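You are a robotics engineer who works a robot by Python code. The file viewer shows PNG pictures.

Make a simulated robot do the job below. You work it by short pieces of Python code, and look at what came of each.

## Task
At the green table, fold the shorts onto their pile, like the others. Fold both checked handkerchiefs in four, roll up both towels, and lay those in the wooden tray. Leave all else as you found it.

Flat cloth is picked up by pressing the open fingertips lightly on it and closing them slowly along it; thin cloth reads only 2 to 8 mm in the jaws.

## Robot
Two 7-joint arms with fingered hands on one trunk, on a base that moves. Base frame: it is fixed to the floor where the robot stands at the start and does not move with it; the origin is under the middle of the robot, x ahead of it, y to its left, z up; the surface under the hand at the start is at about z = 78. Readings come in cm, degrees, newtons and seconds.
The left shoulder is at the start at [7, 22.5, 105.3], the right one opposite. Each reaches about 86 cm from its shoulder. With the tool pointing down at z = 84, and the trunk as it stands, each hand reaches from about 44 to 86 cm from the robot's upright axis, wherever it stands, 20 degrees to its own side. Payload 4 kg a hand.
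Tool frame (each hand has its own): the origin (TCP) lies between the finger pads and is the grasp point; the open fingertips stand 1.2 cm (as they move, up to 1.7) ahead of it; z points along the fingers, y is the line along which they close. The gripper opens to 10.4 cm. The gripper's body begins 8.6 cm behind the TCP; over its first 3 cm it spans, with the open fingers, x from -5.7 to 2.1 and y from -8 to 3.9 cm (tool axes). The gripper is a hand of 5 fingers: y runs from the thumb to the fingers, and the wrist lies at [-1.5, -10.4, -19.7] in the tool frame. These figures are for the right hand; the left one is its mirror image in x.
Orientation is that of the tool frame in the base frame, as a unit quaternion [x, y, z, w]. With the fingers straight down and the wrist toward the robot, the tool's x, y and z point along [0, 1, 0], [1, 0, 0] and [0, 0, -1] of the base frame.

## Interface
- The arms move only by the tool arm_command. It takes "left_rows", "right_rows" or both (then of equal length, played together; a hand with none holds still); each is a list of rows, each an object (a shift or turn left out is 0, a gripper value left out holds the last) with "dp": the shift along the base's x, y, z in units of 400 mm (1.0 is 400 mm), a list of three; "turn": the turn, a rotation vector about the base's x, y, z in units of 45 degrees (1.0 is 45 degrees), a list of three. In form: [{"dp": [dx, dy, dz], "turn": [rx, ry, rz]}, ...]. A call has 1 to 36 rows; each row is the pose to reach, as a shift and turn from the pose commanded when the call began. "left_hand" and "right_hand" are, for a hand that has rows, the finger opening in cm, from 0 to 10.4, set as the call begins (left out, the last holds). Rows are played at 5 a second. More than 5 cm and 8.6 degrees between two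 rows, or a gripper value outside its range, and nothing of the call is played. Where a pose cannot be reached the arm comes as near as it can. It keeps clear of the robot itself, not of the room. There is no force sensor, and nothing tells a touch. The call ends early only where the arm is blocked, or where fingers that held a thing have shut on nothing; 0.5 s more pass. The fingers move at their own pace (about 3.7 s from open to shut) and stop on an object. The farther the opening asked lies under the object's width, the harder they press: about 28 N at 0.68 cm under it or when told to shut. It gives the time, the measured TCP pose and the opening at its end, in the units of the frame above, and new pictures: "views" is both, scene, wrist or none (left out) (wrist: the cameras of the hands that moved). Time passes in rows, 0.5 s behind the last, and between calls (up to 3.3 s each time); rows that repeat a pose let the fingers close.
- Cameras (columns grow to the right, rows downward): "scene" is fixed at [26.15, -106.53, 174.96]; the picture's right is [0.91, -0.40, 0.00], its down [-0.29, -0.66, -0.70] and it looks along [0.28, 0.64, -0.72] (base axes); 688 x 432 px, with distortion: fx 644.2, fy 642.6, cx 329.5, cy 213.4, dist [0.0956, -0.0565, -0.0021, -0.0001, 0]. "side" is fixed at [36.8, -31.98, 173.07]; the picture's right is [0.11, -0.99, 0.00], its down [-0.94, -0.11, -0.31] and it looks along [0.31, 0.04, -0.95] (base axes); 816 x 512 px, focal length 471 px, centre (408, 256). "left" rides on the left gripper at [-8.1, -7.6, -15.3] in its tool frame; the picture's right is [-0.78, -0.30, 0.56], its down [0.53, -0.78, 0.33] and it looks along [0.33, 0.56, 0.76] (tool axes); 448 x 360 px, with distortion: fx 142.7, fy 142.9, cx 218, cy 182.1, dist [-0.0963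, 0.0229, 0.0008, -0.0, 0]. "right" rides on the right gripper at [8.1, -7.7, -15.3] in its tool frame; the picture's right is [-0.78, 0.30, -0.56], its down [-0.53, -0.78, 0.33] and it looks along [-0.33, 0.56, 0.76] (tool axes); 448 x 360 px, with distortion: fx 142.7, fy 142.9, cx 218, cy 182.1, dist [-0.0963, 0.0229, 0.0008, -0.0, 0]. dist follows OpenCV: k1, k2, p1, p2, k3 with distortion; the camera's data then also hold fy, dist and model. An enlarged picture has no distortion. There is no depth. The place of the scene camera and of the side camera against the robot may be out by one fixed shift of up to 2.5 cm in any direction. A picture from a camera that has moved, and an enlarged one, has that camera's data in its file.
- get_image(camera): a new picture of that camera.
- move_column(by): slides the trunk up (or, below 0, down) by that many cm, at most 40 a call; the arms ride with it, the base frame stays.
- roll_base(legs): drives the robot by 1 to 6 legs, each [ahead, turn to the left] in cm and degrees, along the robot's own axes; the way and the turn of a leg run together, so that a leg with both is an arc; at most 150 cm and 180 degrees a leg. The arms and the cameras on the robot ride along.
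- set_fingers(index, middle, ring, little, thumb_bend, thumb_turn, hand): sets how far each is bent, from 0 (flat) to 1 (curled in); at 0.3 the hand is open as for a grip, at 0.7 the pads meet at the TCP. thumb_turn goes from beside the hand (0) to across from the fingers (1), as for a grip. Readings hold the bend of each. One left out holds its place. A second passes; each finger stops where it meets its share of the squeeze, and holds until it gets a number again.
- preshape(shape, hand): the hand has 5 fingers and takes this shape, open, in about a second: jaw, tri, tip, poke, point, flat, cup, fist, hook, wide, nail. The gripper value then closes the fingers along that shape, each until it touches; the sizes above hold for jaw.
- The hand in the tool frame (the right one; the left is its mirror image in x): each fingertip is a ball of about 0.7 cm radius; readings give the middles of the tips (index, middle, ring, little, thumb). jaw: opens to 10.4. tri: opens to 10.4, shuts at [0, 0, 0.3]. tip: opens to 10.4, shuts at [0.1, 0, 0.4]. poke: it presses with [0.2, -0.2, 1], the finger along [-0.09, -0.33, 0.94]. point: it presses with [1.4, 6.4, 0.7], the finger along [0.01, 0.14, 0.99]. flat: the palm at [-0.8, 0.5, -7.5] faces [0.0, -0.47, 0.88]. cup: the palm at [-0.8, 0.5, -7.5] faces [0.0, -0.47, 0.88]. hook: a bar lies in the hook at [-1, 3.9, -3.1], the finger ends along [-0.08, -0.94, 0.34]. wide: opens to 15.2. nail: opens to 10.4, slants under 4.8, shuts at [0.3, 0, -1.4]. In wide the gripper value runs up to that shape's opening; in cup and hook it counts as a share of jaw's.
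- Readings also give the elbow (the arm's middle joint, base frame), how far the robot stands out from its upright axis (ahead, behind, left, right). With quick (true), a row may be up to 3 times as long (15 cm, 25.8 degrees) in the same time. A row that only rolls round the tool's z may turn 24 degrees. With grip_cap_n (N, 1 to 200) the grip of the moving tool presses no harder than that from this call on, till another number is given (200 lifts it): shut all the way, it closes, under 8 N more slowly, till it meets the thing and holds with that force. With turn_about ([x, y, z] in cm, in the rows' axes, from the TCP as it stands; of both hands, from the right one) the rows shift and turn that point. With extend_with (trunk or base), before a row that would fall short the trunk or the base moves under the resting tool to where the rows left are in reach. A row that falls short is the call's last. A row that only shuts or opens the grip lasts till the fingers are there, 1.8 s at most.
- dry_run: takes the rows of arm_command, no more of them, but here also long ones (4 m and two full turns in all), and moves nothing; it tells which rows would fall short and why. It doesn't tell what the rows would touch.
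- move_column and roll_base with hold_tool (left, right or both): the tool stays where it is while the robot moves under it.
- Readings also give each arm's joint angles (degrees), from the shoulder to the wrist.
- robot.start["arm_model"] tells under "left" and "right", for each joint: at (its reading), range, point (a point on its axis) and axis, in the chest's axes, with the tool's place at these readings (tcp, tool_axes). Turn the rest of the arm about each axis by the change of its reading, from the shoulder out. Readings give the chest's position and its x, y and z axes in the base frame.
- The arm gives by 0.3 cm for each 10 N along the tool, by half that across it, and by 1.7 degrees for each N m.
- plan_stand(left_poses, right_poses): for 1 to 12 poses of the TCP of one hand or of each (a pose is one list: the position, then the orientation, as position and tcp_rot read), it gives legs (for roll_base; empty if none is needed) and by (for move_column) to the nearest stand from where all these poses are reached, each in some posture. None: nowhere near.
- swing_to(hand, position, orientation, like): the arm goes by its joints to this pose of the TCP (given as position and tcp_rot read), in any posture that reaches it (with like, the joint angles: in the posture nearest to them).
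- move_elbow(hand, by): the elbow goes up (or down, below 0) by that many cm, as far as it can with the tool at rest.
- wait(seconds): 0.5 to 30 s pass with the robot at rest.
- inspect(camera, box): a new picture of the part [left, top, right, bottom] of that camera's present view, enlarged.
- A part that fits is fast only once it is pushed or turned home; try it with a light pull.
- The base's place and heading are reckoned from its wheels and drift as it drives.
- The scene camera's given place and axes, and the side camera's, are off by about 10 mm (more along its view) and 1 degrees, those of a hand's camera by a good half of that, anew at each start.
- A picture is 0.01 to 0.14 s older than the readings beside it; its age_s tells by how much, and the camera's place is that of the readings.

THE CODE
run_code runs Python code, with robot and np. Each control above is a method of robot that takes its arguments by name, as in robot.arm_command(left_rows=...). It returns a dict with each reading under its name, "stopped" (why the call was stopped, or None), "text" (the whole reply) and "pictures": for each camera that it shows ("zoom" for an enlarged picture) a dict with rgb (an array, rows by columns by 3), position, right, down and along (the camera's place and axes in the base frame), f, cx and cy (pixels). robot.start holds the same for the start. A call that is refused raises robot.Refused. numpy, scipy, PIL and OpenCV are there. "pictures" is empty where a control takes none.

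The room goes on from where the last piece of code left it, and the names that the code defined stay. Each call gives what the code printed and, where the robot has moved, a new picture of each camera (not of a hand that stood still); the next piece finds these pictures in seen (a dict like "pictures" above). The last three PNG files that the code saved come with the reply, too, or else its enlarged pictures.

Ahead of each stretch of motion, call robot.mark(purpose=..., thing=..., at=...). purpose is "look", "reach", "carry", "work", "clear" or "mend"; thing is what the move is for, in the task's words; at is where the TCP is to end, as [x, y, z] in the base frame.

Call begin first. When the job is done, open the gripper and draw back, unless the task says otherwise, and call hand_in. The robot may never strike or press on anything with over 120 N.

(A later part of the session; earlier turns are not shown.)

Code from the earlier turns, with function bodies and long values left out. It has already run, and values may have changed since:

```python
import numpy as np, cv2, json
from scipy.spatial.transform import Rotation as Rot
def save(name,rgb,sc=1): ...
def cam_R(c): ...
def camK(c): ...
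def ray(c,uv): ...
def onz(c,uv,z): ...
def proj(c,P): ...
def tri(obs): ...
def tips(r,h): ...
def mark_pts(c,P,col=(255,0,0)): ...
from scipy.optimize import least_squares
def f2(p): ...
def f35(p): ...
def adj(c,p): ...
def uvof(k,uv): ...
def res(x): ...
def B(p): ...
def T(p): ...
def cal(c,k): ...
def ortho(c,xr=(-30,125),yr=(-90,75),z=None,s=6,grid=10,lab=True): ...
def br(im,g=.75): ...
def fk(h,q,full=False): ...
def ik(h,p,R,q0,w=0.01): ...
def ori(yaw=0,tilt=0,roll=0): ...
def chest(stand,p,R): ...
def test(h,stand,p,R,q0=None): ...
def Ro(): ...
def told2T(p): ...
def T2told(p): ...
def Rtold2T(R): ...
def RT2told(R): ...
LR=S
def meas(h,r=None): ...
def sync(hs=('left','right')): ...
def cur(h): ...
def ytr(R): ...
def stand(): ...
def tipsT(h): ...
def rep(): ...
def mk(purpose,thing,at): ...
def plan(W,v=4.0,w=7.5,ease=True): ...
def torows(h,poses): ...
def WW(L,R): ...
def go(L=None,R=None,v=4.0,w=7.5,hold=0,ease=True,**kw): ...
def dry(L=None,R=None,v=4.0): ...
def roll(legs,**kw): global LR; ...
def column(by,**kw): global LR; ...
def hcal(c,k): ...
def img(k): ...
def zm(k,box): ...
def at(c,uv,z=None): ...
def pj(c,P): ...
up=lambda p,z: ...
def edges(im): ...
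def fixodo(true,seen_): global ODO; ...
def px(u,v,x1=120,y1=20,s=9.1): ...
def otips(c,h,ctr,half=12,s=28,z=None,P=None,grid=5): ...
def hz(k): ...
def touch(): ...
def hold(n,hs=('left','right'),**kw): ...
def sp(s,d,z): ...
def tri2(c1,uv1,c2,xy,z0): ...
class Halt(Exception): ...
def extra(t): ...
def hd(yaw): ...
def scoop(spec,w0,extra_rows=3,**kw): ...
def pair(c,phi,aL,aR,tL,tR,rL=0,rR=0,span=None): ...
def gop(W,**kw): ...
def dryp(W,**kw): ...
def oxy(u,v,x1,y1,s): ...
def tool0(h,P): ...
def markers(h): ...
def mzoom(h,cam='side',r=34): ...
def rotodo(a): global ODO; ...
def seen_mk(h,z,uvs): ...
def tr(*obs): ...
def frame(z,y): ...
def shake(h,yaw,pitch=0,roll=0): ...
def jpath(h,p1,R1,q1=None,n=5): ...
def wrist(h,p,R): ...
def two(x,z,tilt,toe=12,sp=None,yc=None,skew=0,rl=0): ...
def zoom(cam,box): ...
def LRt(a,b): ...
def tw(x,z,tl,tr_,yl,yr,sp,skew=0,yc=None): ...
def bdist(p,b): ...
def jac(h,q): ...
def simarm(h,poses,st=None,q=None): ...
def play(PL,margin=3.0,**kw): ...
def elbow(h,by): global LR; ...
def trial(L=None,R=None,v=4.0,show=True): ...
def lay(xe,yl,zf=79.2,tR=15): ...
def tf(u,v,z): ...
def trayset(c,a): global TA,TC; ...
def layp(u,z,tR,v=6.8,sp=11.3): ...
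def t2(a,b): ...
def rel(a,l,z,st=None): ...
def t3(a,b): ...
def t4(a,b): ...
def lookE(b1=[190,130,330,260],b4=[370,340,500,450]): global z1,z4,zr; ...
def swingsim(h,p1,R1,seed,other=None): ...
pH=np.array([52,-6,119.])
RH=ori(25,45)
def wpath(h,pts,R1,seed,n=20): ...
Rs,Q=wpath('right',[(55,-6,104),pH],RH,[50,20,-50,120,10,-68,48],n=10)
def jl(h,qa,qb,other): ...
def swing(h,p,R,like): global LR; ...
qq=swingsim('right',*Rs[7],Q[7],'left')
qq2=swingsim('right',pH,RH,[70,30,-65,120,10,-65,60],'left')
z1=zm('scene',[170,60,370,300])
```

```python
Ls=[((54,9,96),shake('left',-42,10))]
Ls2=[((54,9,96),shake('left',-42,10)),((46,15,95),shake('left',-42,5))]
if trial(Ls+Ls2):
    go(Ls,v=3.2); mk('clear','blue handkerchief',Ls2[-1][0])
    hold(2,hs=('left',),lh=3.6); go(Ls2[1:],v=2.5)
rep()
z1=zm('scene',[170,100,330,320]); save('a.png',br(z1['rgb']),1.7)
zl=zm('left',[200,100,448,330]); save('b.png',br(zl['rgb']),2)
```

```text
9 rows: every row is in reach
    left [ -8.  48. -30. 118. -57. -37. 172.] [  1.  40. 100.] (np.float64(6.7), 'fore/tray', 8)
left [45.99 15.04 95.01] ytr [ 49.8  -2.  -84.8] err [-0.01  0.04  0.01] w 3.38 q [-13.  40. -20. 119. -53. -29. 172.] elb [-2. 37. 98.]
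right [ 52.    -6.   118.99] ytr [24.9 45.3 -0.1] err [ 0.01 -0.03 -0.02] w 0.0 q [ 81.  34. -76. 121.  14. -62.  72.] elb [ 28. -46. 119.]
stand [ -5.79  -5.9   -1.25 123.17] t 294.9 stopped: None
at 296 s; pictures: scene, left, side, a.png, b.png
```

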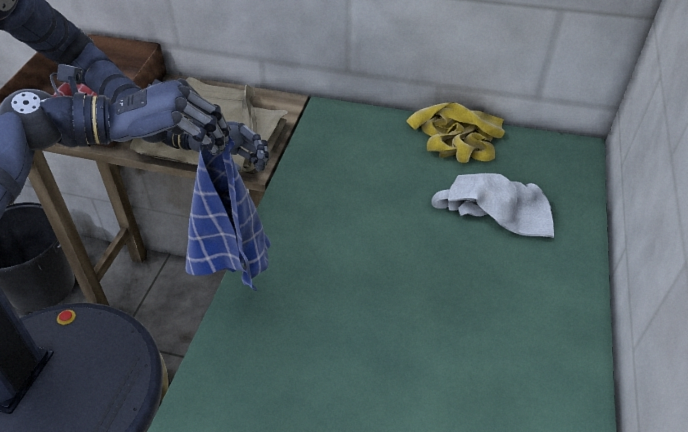

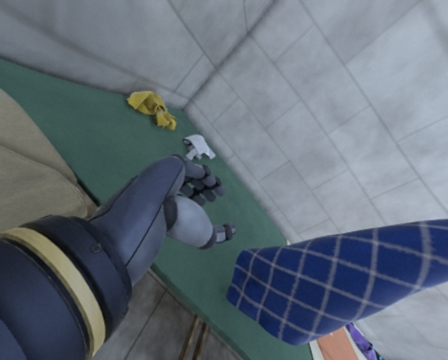

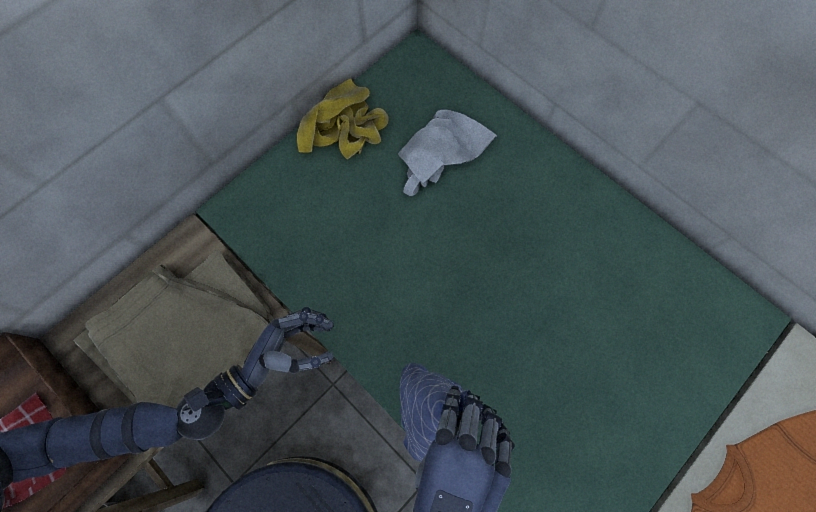

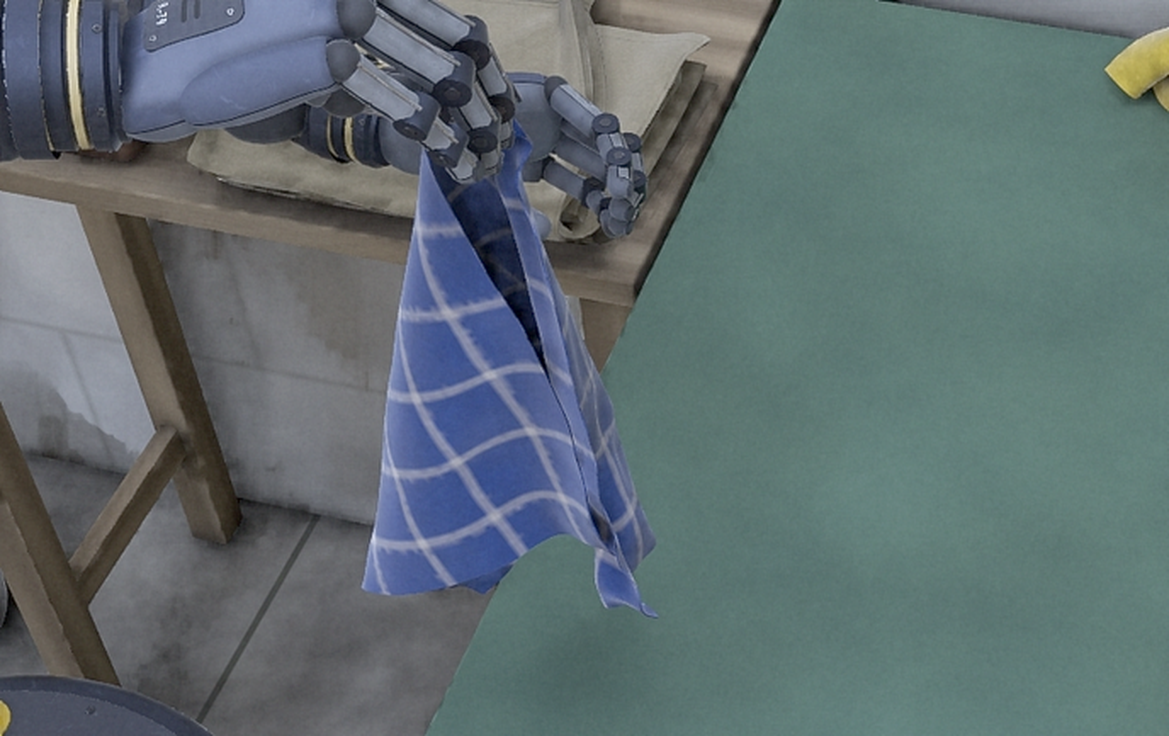

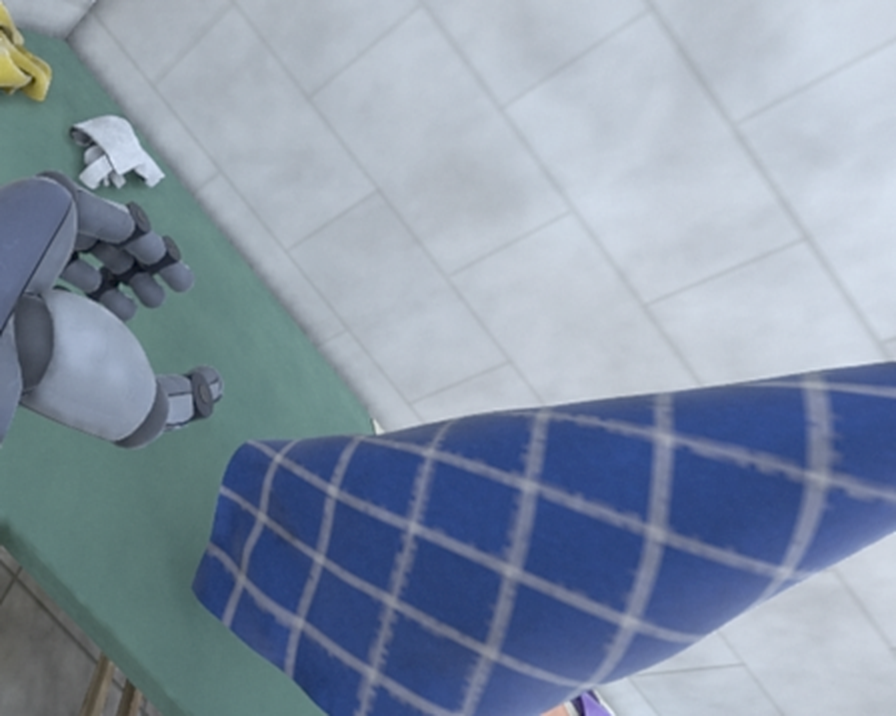

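```python
z1=zm('scene',[175,205,295,305]); zr=zm('right',[100,170,300,360]); 
save('a.png',br(z1['rgb']),1.7); save('b.png',br(zr['rgb']),2.2)
z2=zm('scene',[180,115,260,215]); save('c.png',br(z2['rgb']),1.5)
```

```text
at 299 s; pictures: a.png, b.png, c.png
```

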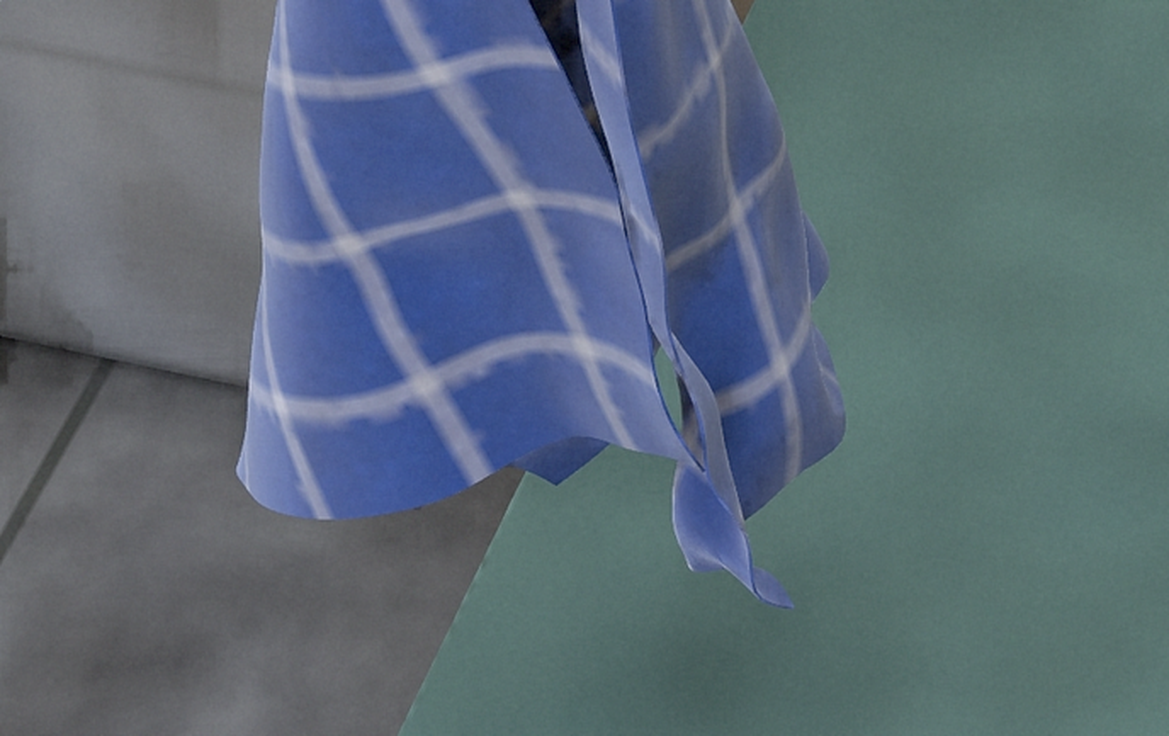

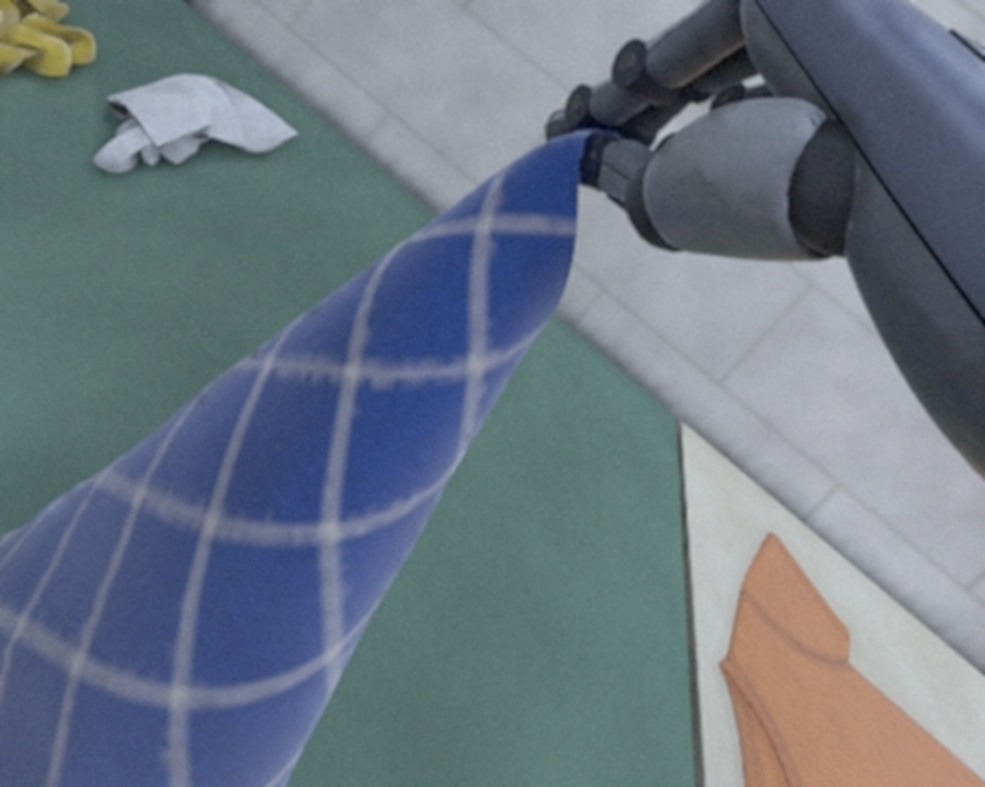

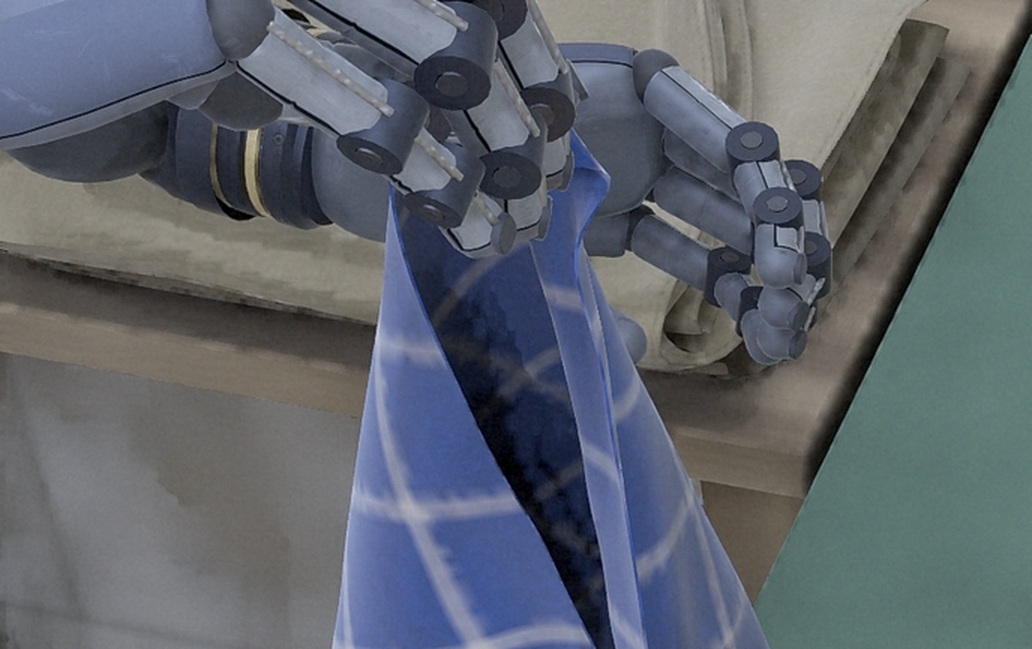

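```python
for yaw,t,r in((-70,-10,0),(-90,-20,0),(-90,-20,-15),(-110,-25,-15),(-100,-10,-30),(-120,-25,-30)):
    print(yaw,t,r,end=' ')
    trial(None,[((53,-5,120),ori(0,10)),((54,-3,121),ori(yaw/2,t,r/2)),((54,-2,121),ori(yaw,t,r))])
```

```text
-70 -10 0 17 rows: every row is in reach
    right [ 107.  -16.  -77.   35.   66. -115.  111.] [ 31. -18. 133.] (np.float64(38.2), 'elbow/green', 0)
-90 -20 0 20 rows: every row is in reach
    right [ 107.  -16.  -76.   29.   77. -115.  130.] [ 31. -18. 133.] (np.float64(38.2), 'elbow/green', 0)
-90 -20 -15 21 rows: right hand would fall short: row 16, 17, 18, 19, 20, 21 (row 16: the arm would meet the robot's body; short by 0.1 cm and 5.0 degrees; no clear posture reaches the last pose from here; it does with the base 10.0 cm ahead and 0.0 t
    right [ 108.   23.  -79.  104.  102. -115.  170.] [ 30. -40. 133.] (np.float64(38.2), 'elbow/green', 0)
-110 -25 -15 24 rows: right hand would fall short: row 17, 18, 19, 20, 21, 22, 23, 24 (row 17: the arm would meet the robot's body; short by 0.1 cm and 5.0 degrees; the last pose is in reach with the trunk moved by 10.0 cm; with extend_with the robot l
    right [ 111.  -23.  -85.    2.   98. -115.  134.] [ 29. -14. 134.] (np.float64(38.2), 'elbow/green', 0)
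-100 -10 -30 22 rows: right hand would fall short: row 15, 16, 17, 18, 19, 20, 21, 22 (row 15: the arm would meet the robot's body; short by 0.3 cm and 10.0 degrees; no clear posture reaches the last pose from here; it does with the base 20.0 cm ahead 
    right [  19.  -23. -147.    2.  120. -115.   61.] [  9. -15.  94.] (np.float64(20.3), 'wrist/green', 21)
-120 -25 -30 25 rows: right hand would fall short: row 15, 16, 17, 18, 19, 20, 21, 22, 23, 24, 25 (row 15: joint 6 at its end (1 is at the shoulder); short by 0.1 cm and 4.0 degrees; no clear posture reaches the last pose from here; it does with the ba
    right [122.  42. -85. 133. 141. -94. 172.] [ 22. -50. 137.] (np.float64(38.2), 'elbow/green', 0)
at 299 s; pictures: scene, side
```

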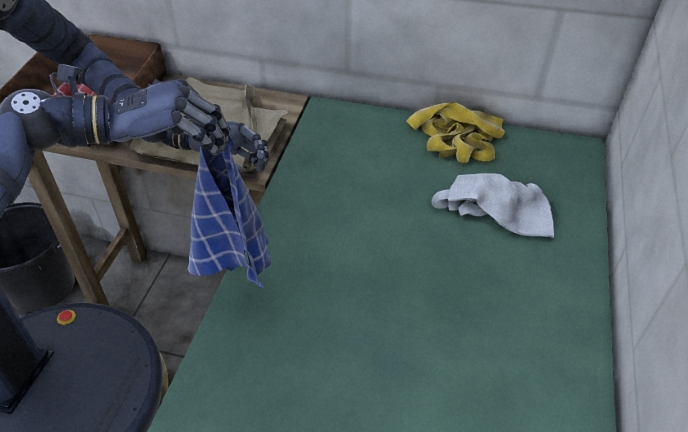

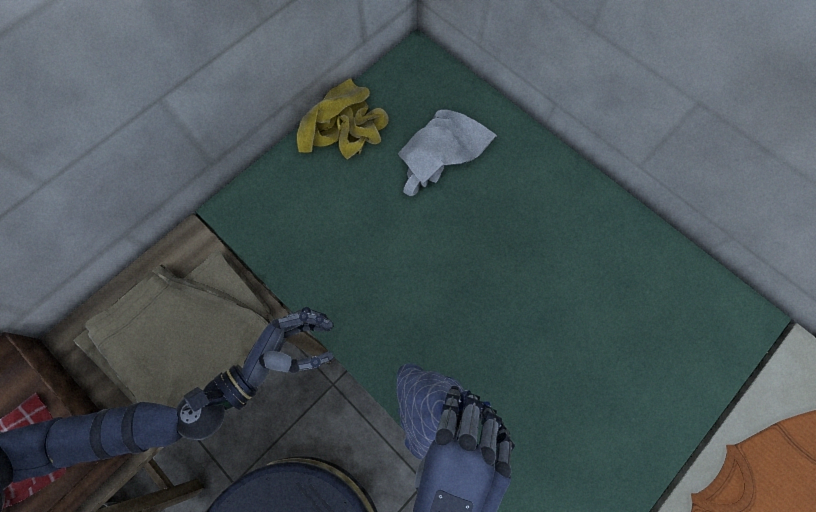

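```python
Rs=[((52,-6,119.5),ori(0,22)),((52,-6,120),ori(-45,0)),((52,-6,120),ori(-90,-14))]
mk('work','blue handkerchief',Rs[-1][0])
if trial(None,Rs): go(None,Rs,w=7)
rep()
z1=zm('scene',[160,100,320,320]); save('a.png',br(z1['rgb']),1.7)
zl=zm('left',[200,150,448,360]); save('b.png',br(zl['rgb']),2)
```

```text
19 rows: every row is in reach
    right [ 112.   -5.  -92.   48.   94. -115.  139.] [ 31. -24. 135.] (np.float64(38.0), 'elbow/green', 0)
left [46.02 15.03 95.01] ytr [ 50.   -2.1 -84.9] err [0.02 0.03 0.01] w 3.38 q [-13.  40. -21. 119. -53. -30. 172.] elb [-2. 37. 98.]
right [ 51.93  -5.94 119.98] ytr [-90.1 -14.2  -0.3] err [-0.07  0.06 -0.02] w 0.0 q [ 115.   -6. -100.   48.  102. -116.  138.] elb [ 30. -24. 137.]
stand [ -5.79  -5.88  -1.25 123.14] t 303.5 stopped: None
at 304 s; pictures: scene, right, side, a.png, b.png
```

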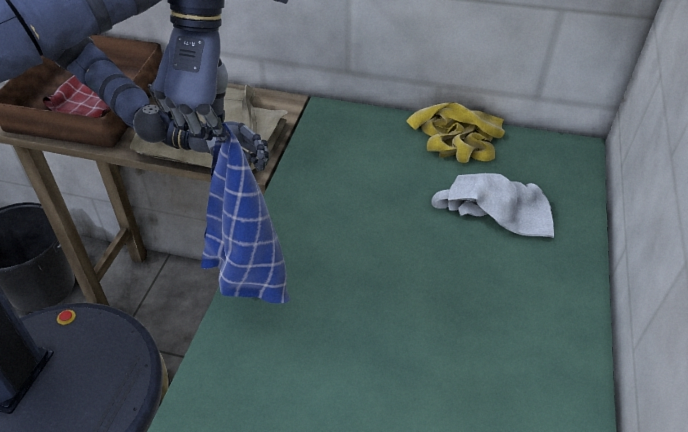

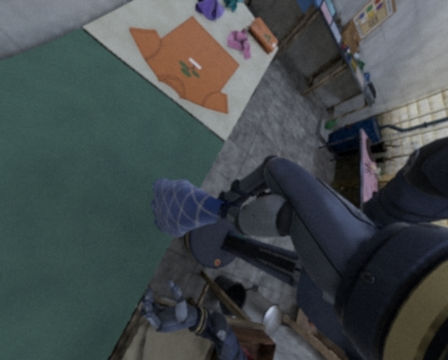

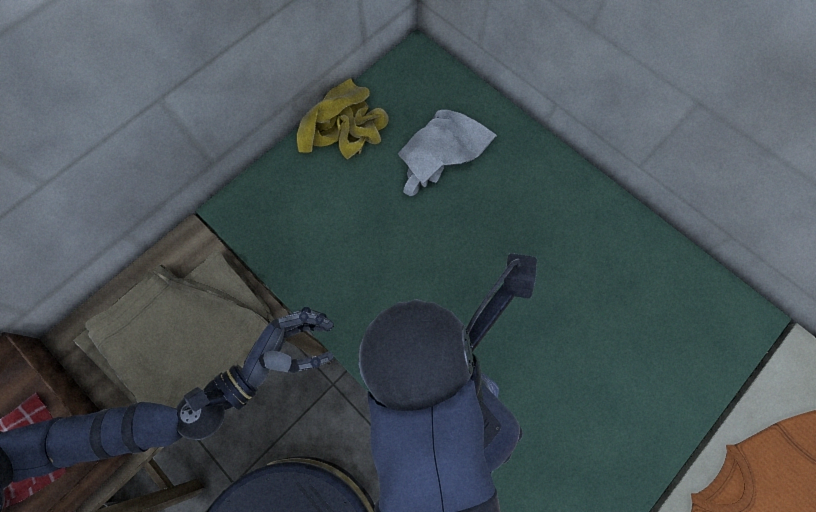

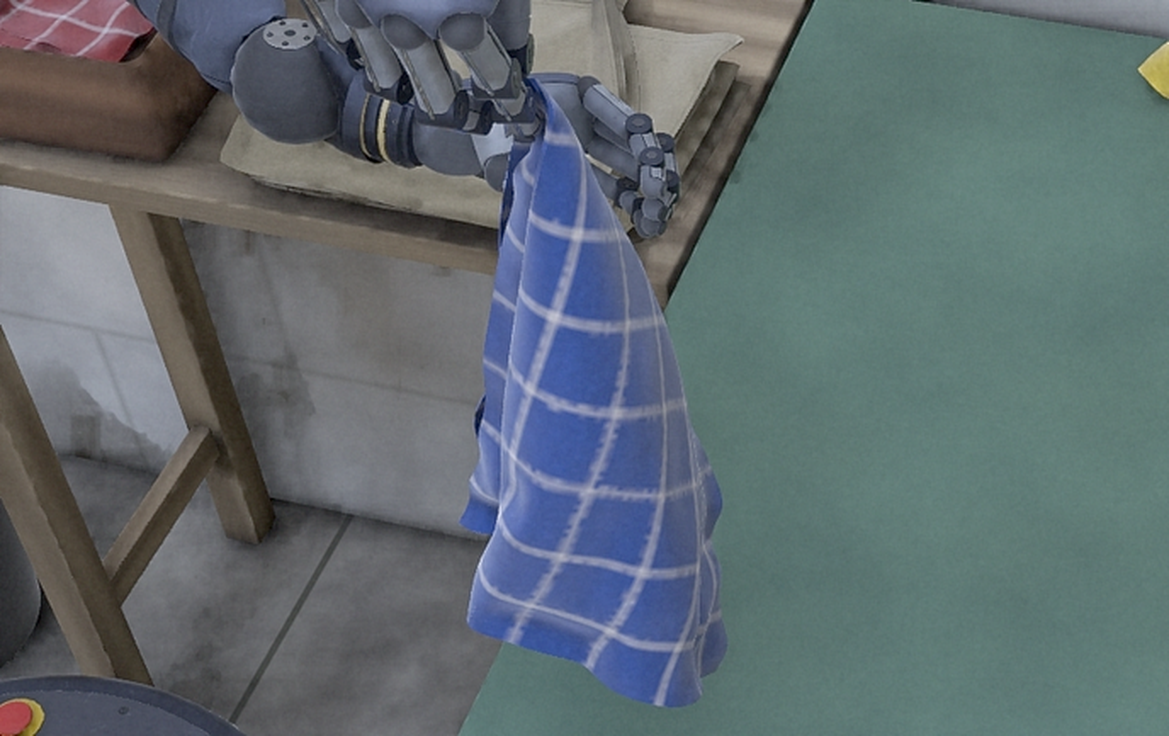

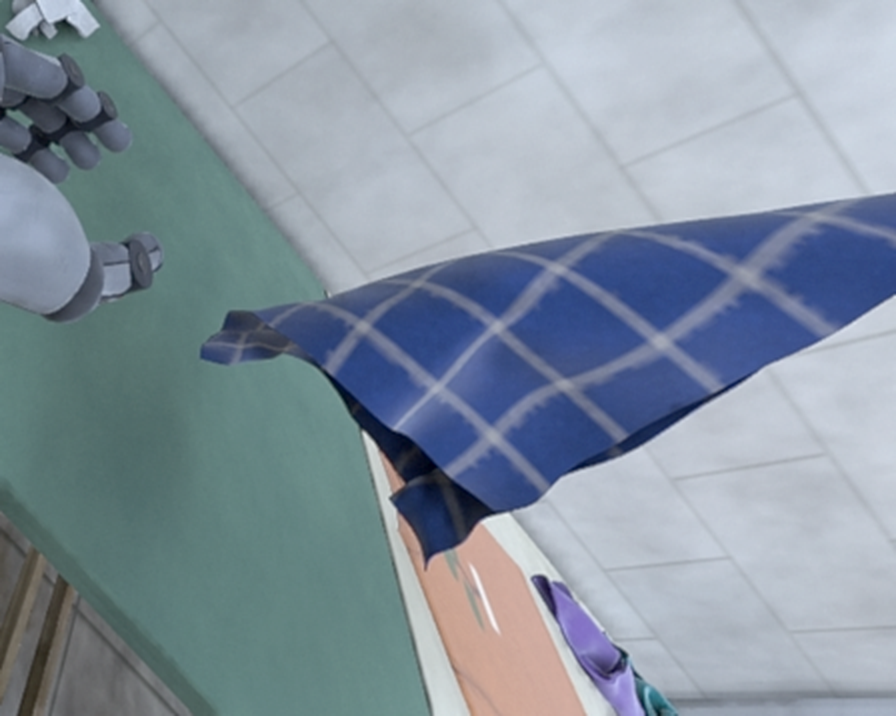

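```python
z1=zm('scene',[180,205,260,290]); zl=zm('left',[280,240,380,330]); zr=zm('right',[140,160,250,260])
save('a.png',br(z1['rgb']),1.7); save('b.png',br(zl['rgb']),2); save('c.png',br(zr['rgb']),2)
```

```text
at 306 s; pictures: a.png, b.png, c.png
```

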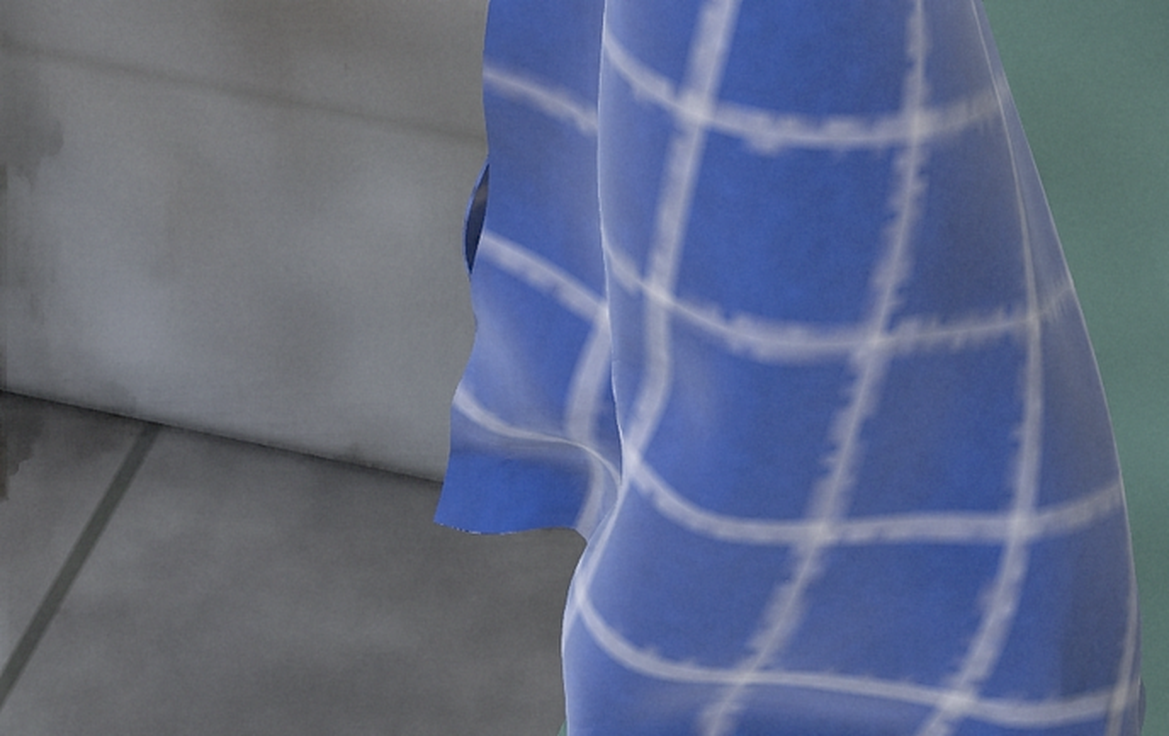

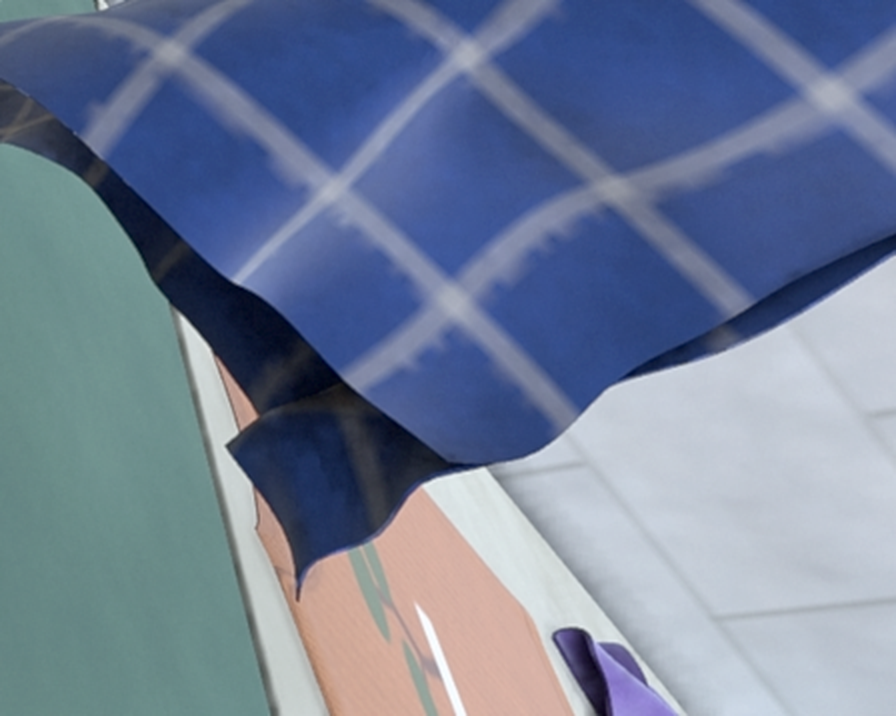

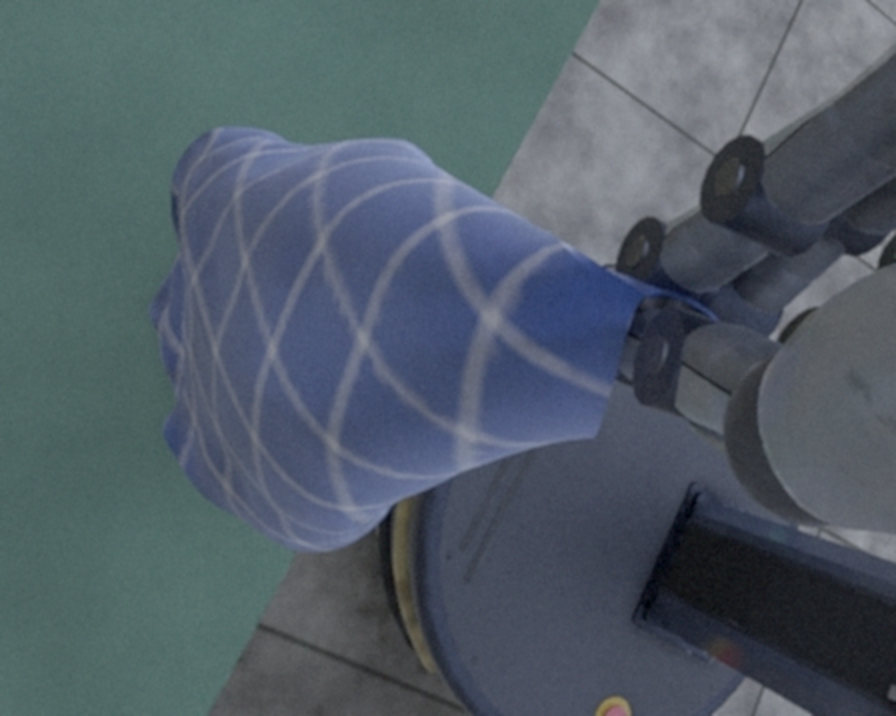

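```python
def t5(a,b): return tr((z1,(a[0]/1.7,a[1]/1.7)),(zl,(b[0]/2,b[1]/2)))
print('D'); D=t5((435,523),(298,600))
print('D l7'); t5((456,400),(392,522))
print('D l6'); t5((484,236),(728,348))
print('A bulge'); t5((466,235),(570,425)); t5((466,235),(540,450))
# depth of A's panel from its grid size
def ray(c,uv):
    a=at(c,uv,80);b=T(c['position']); d=a-b; return b,d/np.linalg.norm(d)
uvs={'A':(452,463),'x77':(456,303),'x76':(608,190),'x67':(333,192),'x66':(467,58),'e7':(570,422),'e6':(742,308),'b7':(350,385),'b6':(237,280),'x75':(830,95)}
rays={k:ray(zl,(u/2,v/2)) for k,(u,v) in uvs.items()}
g={'A':(0,0),'x77':(2.75,2.75),'x76':(6.7,2.75),'x67':(2.75,6.7),'x66':(6.7,6.7),'e7':(2.75,0),'e6':(6.7,0),'b7':(0,2.75),'b6':(0,6.7),'x75':(10.65,2.75)}
ks=list(uvs)
def f(t):
    P={k:rays[k][0]+rays[k][1]*t[i] for i,k in enumerate(ks)}; r=[]
    for i,a in enumerate(ks):
        for b in ks[:i]:
            d=np.hypot(*(np.array(g[a])-g[b]))
            if d<5.7: r.append(np.linalg.norm(P[a]-P[b])-d)
    return r
s=least_squares(f,np.full(len(ks),30.)); print(np.round(s.fun,2))
for i,k in enumerate(ks): print(k,(rays[k][0]+rays[k][1]*s.x[i]).round(1))
```

```text
D
[47.04 -9.23 93.82] [0.12 0.12]
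D l7
[47.54 -8.34 96.52] [0.15 0.15]
D l6
[ 50.22 -10.02 103.75] [0.49 0.49]
A bulge
[ 48.18  -7.72 100.61] [0.22 0.22]
[47.74 -7.27 99.95] [0.08 0.08]
Traceback (most recent call last):
  File "code9", line 91, in at
    def at(c,uv,z=None): return T(onz(c,uv,ZT+.3 if z is None else z))
                                  ~~~^^^^^^^^^^^^^^^^^^^^^^^^^^^^^^^^
  File "code2", line 13, in onz
    v=ray(c,uv); o=np.array(c['position'],float)
  File "code126", line 8, in ray
    a=at(c,uv,80);b=T(c['position']); d=a-b; return b,d/np.linalg.norm(d)
  File "code9", line 91, in at
    def at(c,uv,z=None): return T(onz(c,uv,ZT+.3 if z is None else z))
                                  ~~~^^^^^^^^^^^^^^^^^^^^^^^^^^^^^^^^
RecursionError: maximum recursion depth exceeded
at 306 s; pictures: none, as the robot has not moved
```

```python
def ray(c,uv):
    K,d=camK(c)
    p=cv2.undistortPointsIter(np.array(uv,float).reshape(-1,1,2),K,d,None,None,(cv2.TERM_CRITERIA_COUNT|cv2.TERM_CRITERIA_EPS,100,1e-9)).reshape(-1,2)
    v=np.c_[p,np.ones(len(p))]@cam_R(c)
    return v/np.linalg.norm(v,axis=1,keepdims=True)
def rayT(c,uv): return T(c['position']),T(ray(c,uv)[0])
uvs={'A':(452,463),'x77':(456,303),'x76':(608,190),'x67':(333,192),'x66':(467,58),'e7':(570,422),'e6':(742,308),'b7':(350,385),'b6':(237,280),'x75':(830,95)}
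rays={k:rayT(zl,(u/2,v/2)) for k,(u,v) in uvs.items()}
g={'A':(0,0),'x77':(2.75,2.75),'x76':(6.7,2.75),'x67':(2.75,6.7),'x66':(6.7,6.7),'e7':(2.75,0),'e6':(6.7,0),'b7':(0,2.75),'b6':(0,6.7),'x75':(10.65,2.75)}
ks=list(uvs)
def fit_(t):
    P={k:rays[k][0]+rays[k][1]*t[i] for i,k in enumerate(ks)}; r=[]
    for i,a in enumerate(ks):
        for b in ks[:i]:
            d=np.hypot(*(np.array(g[a])-g[b]))
            if d<5.7: r.append(np.linalg.norm(P[a]-P[b])-d)
    return r
s=least_squares(fit_,np.full(len(ks),30.)); print(np.round(s.fun,2))
for i,k in enumerate(ks): print(k,(rays[k][0]+rays[k][1]*s.x[i]).round(1),s.x[i].round(1))
o,d=rays['A']; print([(o+d*t).round(1) for t in (28,30,31,32,33)])
```

```text
[-0.14  0.02  0.06  0.01  0.03 -0.07  0.1  -0.25 -0.18 -0.19  0.    0.11 -0.17  0.24  0.18 -0.09 -0.09  0.18  0.06 -0.12  0.28  0.15 -0.19]
A [46.6 -5.3 98.8] 30.0
x77 [ 50.   -6.2 100. ] 32.4
x76 [ 51.   -5.5 103.8] 32.3
x67 [49.7 -2.2 99.5] 29.3
x66 [ 51.3  -1.7 103.2] 29.7
e7 [ 47.6  -6.3 100.8] 31.1
e6 [ 48.2  -5.4 104.4] 30.5
b7 [49.  -6.3 97.3] 32.4
b6 [48.7 -2.5 96.9] 29.4
x75 [ 51.1  -4.9 108. ] 32.1
[array([45.5, -3.7, 99.1]), array([46.6, -5.3, 98.7]), array([47.1, -6.2, 98.6]), array([47.7, -7. , 98.4]), array([48.2, -7.8, 98.2])]
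at 306 s; pictures: none, as the robot has not moved
```

```python
for yaw in(-30,-20,-10):
  for pit,rl in((0,0),(10,0),(10,20),(10,-20),(20,20)):
    Rl=shake('left',yaw,pit,rl); p=np.array([48.4,-6.6,95.3])
    print(yaw,pit,rl,Rl[:,1].round(2),end=' ')
    trial([(p-Rl[:,2]*7+[0,2,0],Rl),(p,Rl),(p+[0,0,4.3],Rl)])
```

```text
-30 0 0 [0.5  0.87 0.  ] 9 rows: every row is in reach
    left [ -1.  -3. -39. 107. -76. -49. 155.] [ 3. 13. 90.] (np.float64(-0.5), 'elbow/tray', 2)
-30 10 0 [0.5  0.87 0.  ] 9 rows: every row is in reach
    left [  5.  -0. -43. 111. -61. -62. 140.] [ 6. 15. 90.] (np.float64(-1.2), 'elbow/tray', 3)
-30 10 20 [0.52 0.78 0.34] 9 rows: every row is in reach
    left [  3.   3. -43. 108. -75. -51. 137.] [ 5. 17. 90.] (np.float64(-1.1), 'elbow/tray', 3)
-30 10 -20 [ 0.42  0.84 -0.34] 9 rows: every row is in reach
    left [  7.  -3. -42. 114. -48. -72. 145.] [ 7. 13. 91.] (np.float64(-1.0), 'elbow/tray', 3)
-30 20 20 [0.57 0.76 0.32] 9 rows: every row is in reach
    left [ 10.   7. -48. 113. -59. -63. 123.] [ 9. 19. 91.] (np.float64(-1.2), 'elbow/tray', 4)
-20 0 0 [0.34 0.94 0.  ] 9 rows: every row is in reach
    left [ -1. -10. -39. 101. -87. -57. 160.] [ 3.  9. 91.] (np.float64(-0.7), 'elbow/tray', 2)
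-20 10 0 [0.34 0.94 0.  ] 9 rows: every row is in reach
    left [  4.  -8. -43. 106. -73. -67. 144.] [ 5. 10. 91.] (np.float64(-1.0), 'elbow/tray', 2)
-20 10 20 [0.38 0.86 0.34] 9 rows: every row is in reach
    left [  3.  -4. -44. 103. -84. -60. 139.] [ 5. 13. 90.] (np.float64(-0.8), 'elbow/tray', 2)
-20 10 -20 [ 0.27  0.9  -0.34] 9 rows: every row is in reach
    left [  5. -12. -41. 109. -62. -74. 149.] [ 6.  8. 91.] (np.float64(-1.1), 'elbow/tray', 2)
-20 20 20 [0.43 0.84 0.32] 9 rows: every row is in reach
    left [  8.  -1. -48. 108. -69. -70. 124.] [ 8. 14. 91.] (np.float64(-1.0), 'elbow/tray', 3)
-10 0 0 [0.17 0.98 0.  ] 10 rows: every row is in reach
    left [  1. -16. -39.  94. -96. -67. 163.] [ 4.  6. 92.] (np.float64(-0.4), 'elbow/tray', 2)
-10 10 0 [0.17 0.98 0.  ] 10 rows: every row is in reach
    left [  4. -16. -42.  98. -83. -74. 148.] [ 5.  6. 92.] (np.float64(-1.0), 'elbow/tray', 2)
-10 10 20 [0.22 0.92 0.34] 10 rows: every row is in reach
    left [  4. -10. -44.  96. -92. -69. 142.] [ 5.  9. 91.] (np.float64(-1.0), 'elbow/tray', 2)
-10 10 -20 [ 0.1   0.94 -0.34] 10 rows: left hand would fall short: row 7 (row 7: the arm would meet the robot's body; short by 2.7 cm and 2.0 degrees; another posture of the arm reaches the last pose; with extend_with the robot looks for a place from which the rows are
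    left [  4. -20. -39. 101. -74. -78. 155.] [ 5.  4. 93.] (np.float64(-1.0), 'elbow/tray', 2)
-10 20 20 [0.28 0.91 0.32] 10 rows: every row is in reach
    left [  8.  -9. -47. 101. -79. -77. 127.] [ 8. 10. 91.] (np.float64(-0.9), 'elbow/tray', 2)
at 306 s; pictures: scene, side
```

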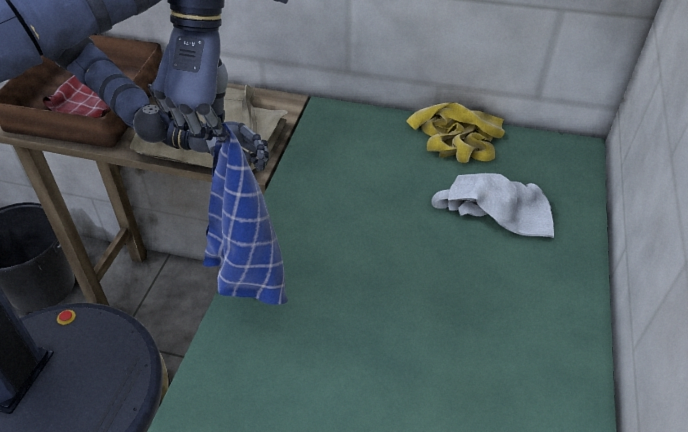

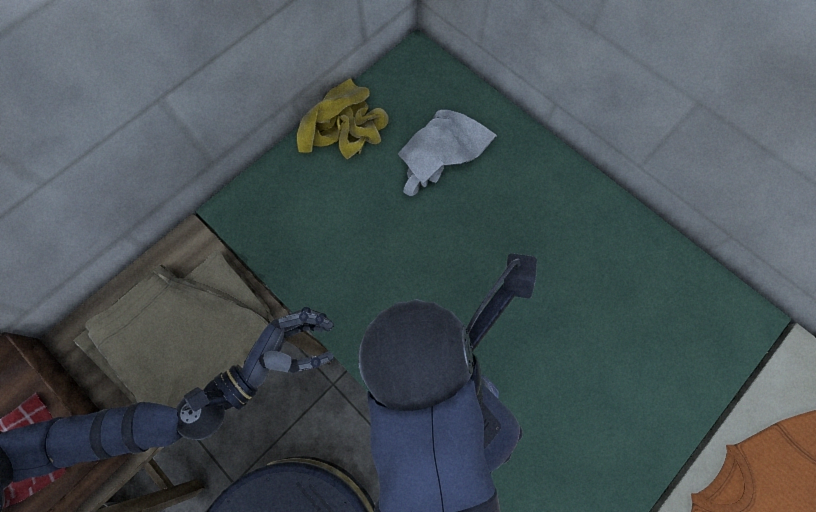

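```python
mk('reach','blue handkerchief',(48.5,-6.6,106.5))
column(7); rep()
Rl=shake('left',-15,0,8); p=np.array([48.4,-6.3,102.3])
Ls=[((43,5,102),shake('left',-32,4,4)),(p-Rl[:,2]*6,Rl)]
if trial(Ls): go(Ls,v=3.5,lh=3.0)
rep()
z1=zm('scene',[160,180,260,285]); zl=zm('left',[190,140,340,290])
save('a.png',br(z1['rgb']),1.7); save('b.png',br(zl['rgb']),2.3)
```

```text
left [ 46.06  15.   101.92] ytr [ 50.   -2.1 -84.9] err [0. 0. 0.] w 3.38 q [-13.  40. -20. 118. -53. -29. 172.] elb [ -2.  37. 105.]
right [ 52.04  -6.04 126.92] ytr [-90.5 -14.1  -0.3] err [0. 0. 0.] w 0.0 q [ 115.   -6. -100.   48.  102. -115.  138.] elb [ 30. -24. 144.]
stand [ -5.76  -5.9   -1.25 130.19] t 307.2 stopped: None
7 rows: every row is in reach
    left [  -8.   -5.  -44.   99. -102.  -65.  168.] [-1. 12. 98.] (np.float64(6.0), 'elbow/tray', 3)
elbow left off forecast by [ 2.4  2.1 -0.4]
left [ 42.55  -4.74 102.4 ] ytr [-16.1  91.5 -81.8] err [-0.05  0.01  0.1 ] w 2.99 q [ -4.  -1. -49.  99. -96. -71. 167.] elb [ 1. 14. 97.]
right [ 52.01  -6.01 127.  ] ytr [-90.4 -14.1  -0.2] err [-0.03  0.02  0.08] w 0.0 q [ 115.   -6. -100.   48.  102. -115.  138.] elb [ 30. -24. 144.]
stand [ -5.79  -5.9   -1.25 130.2 ] t 309.4 stopped: None
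at 310 s; pictures: scene, right, left, side, a.png, b.png
```

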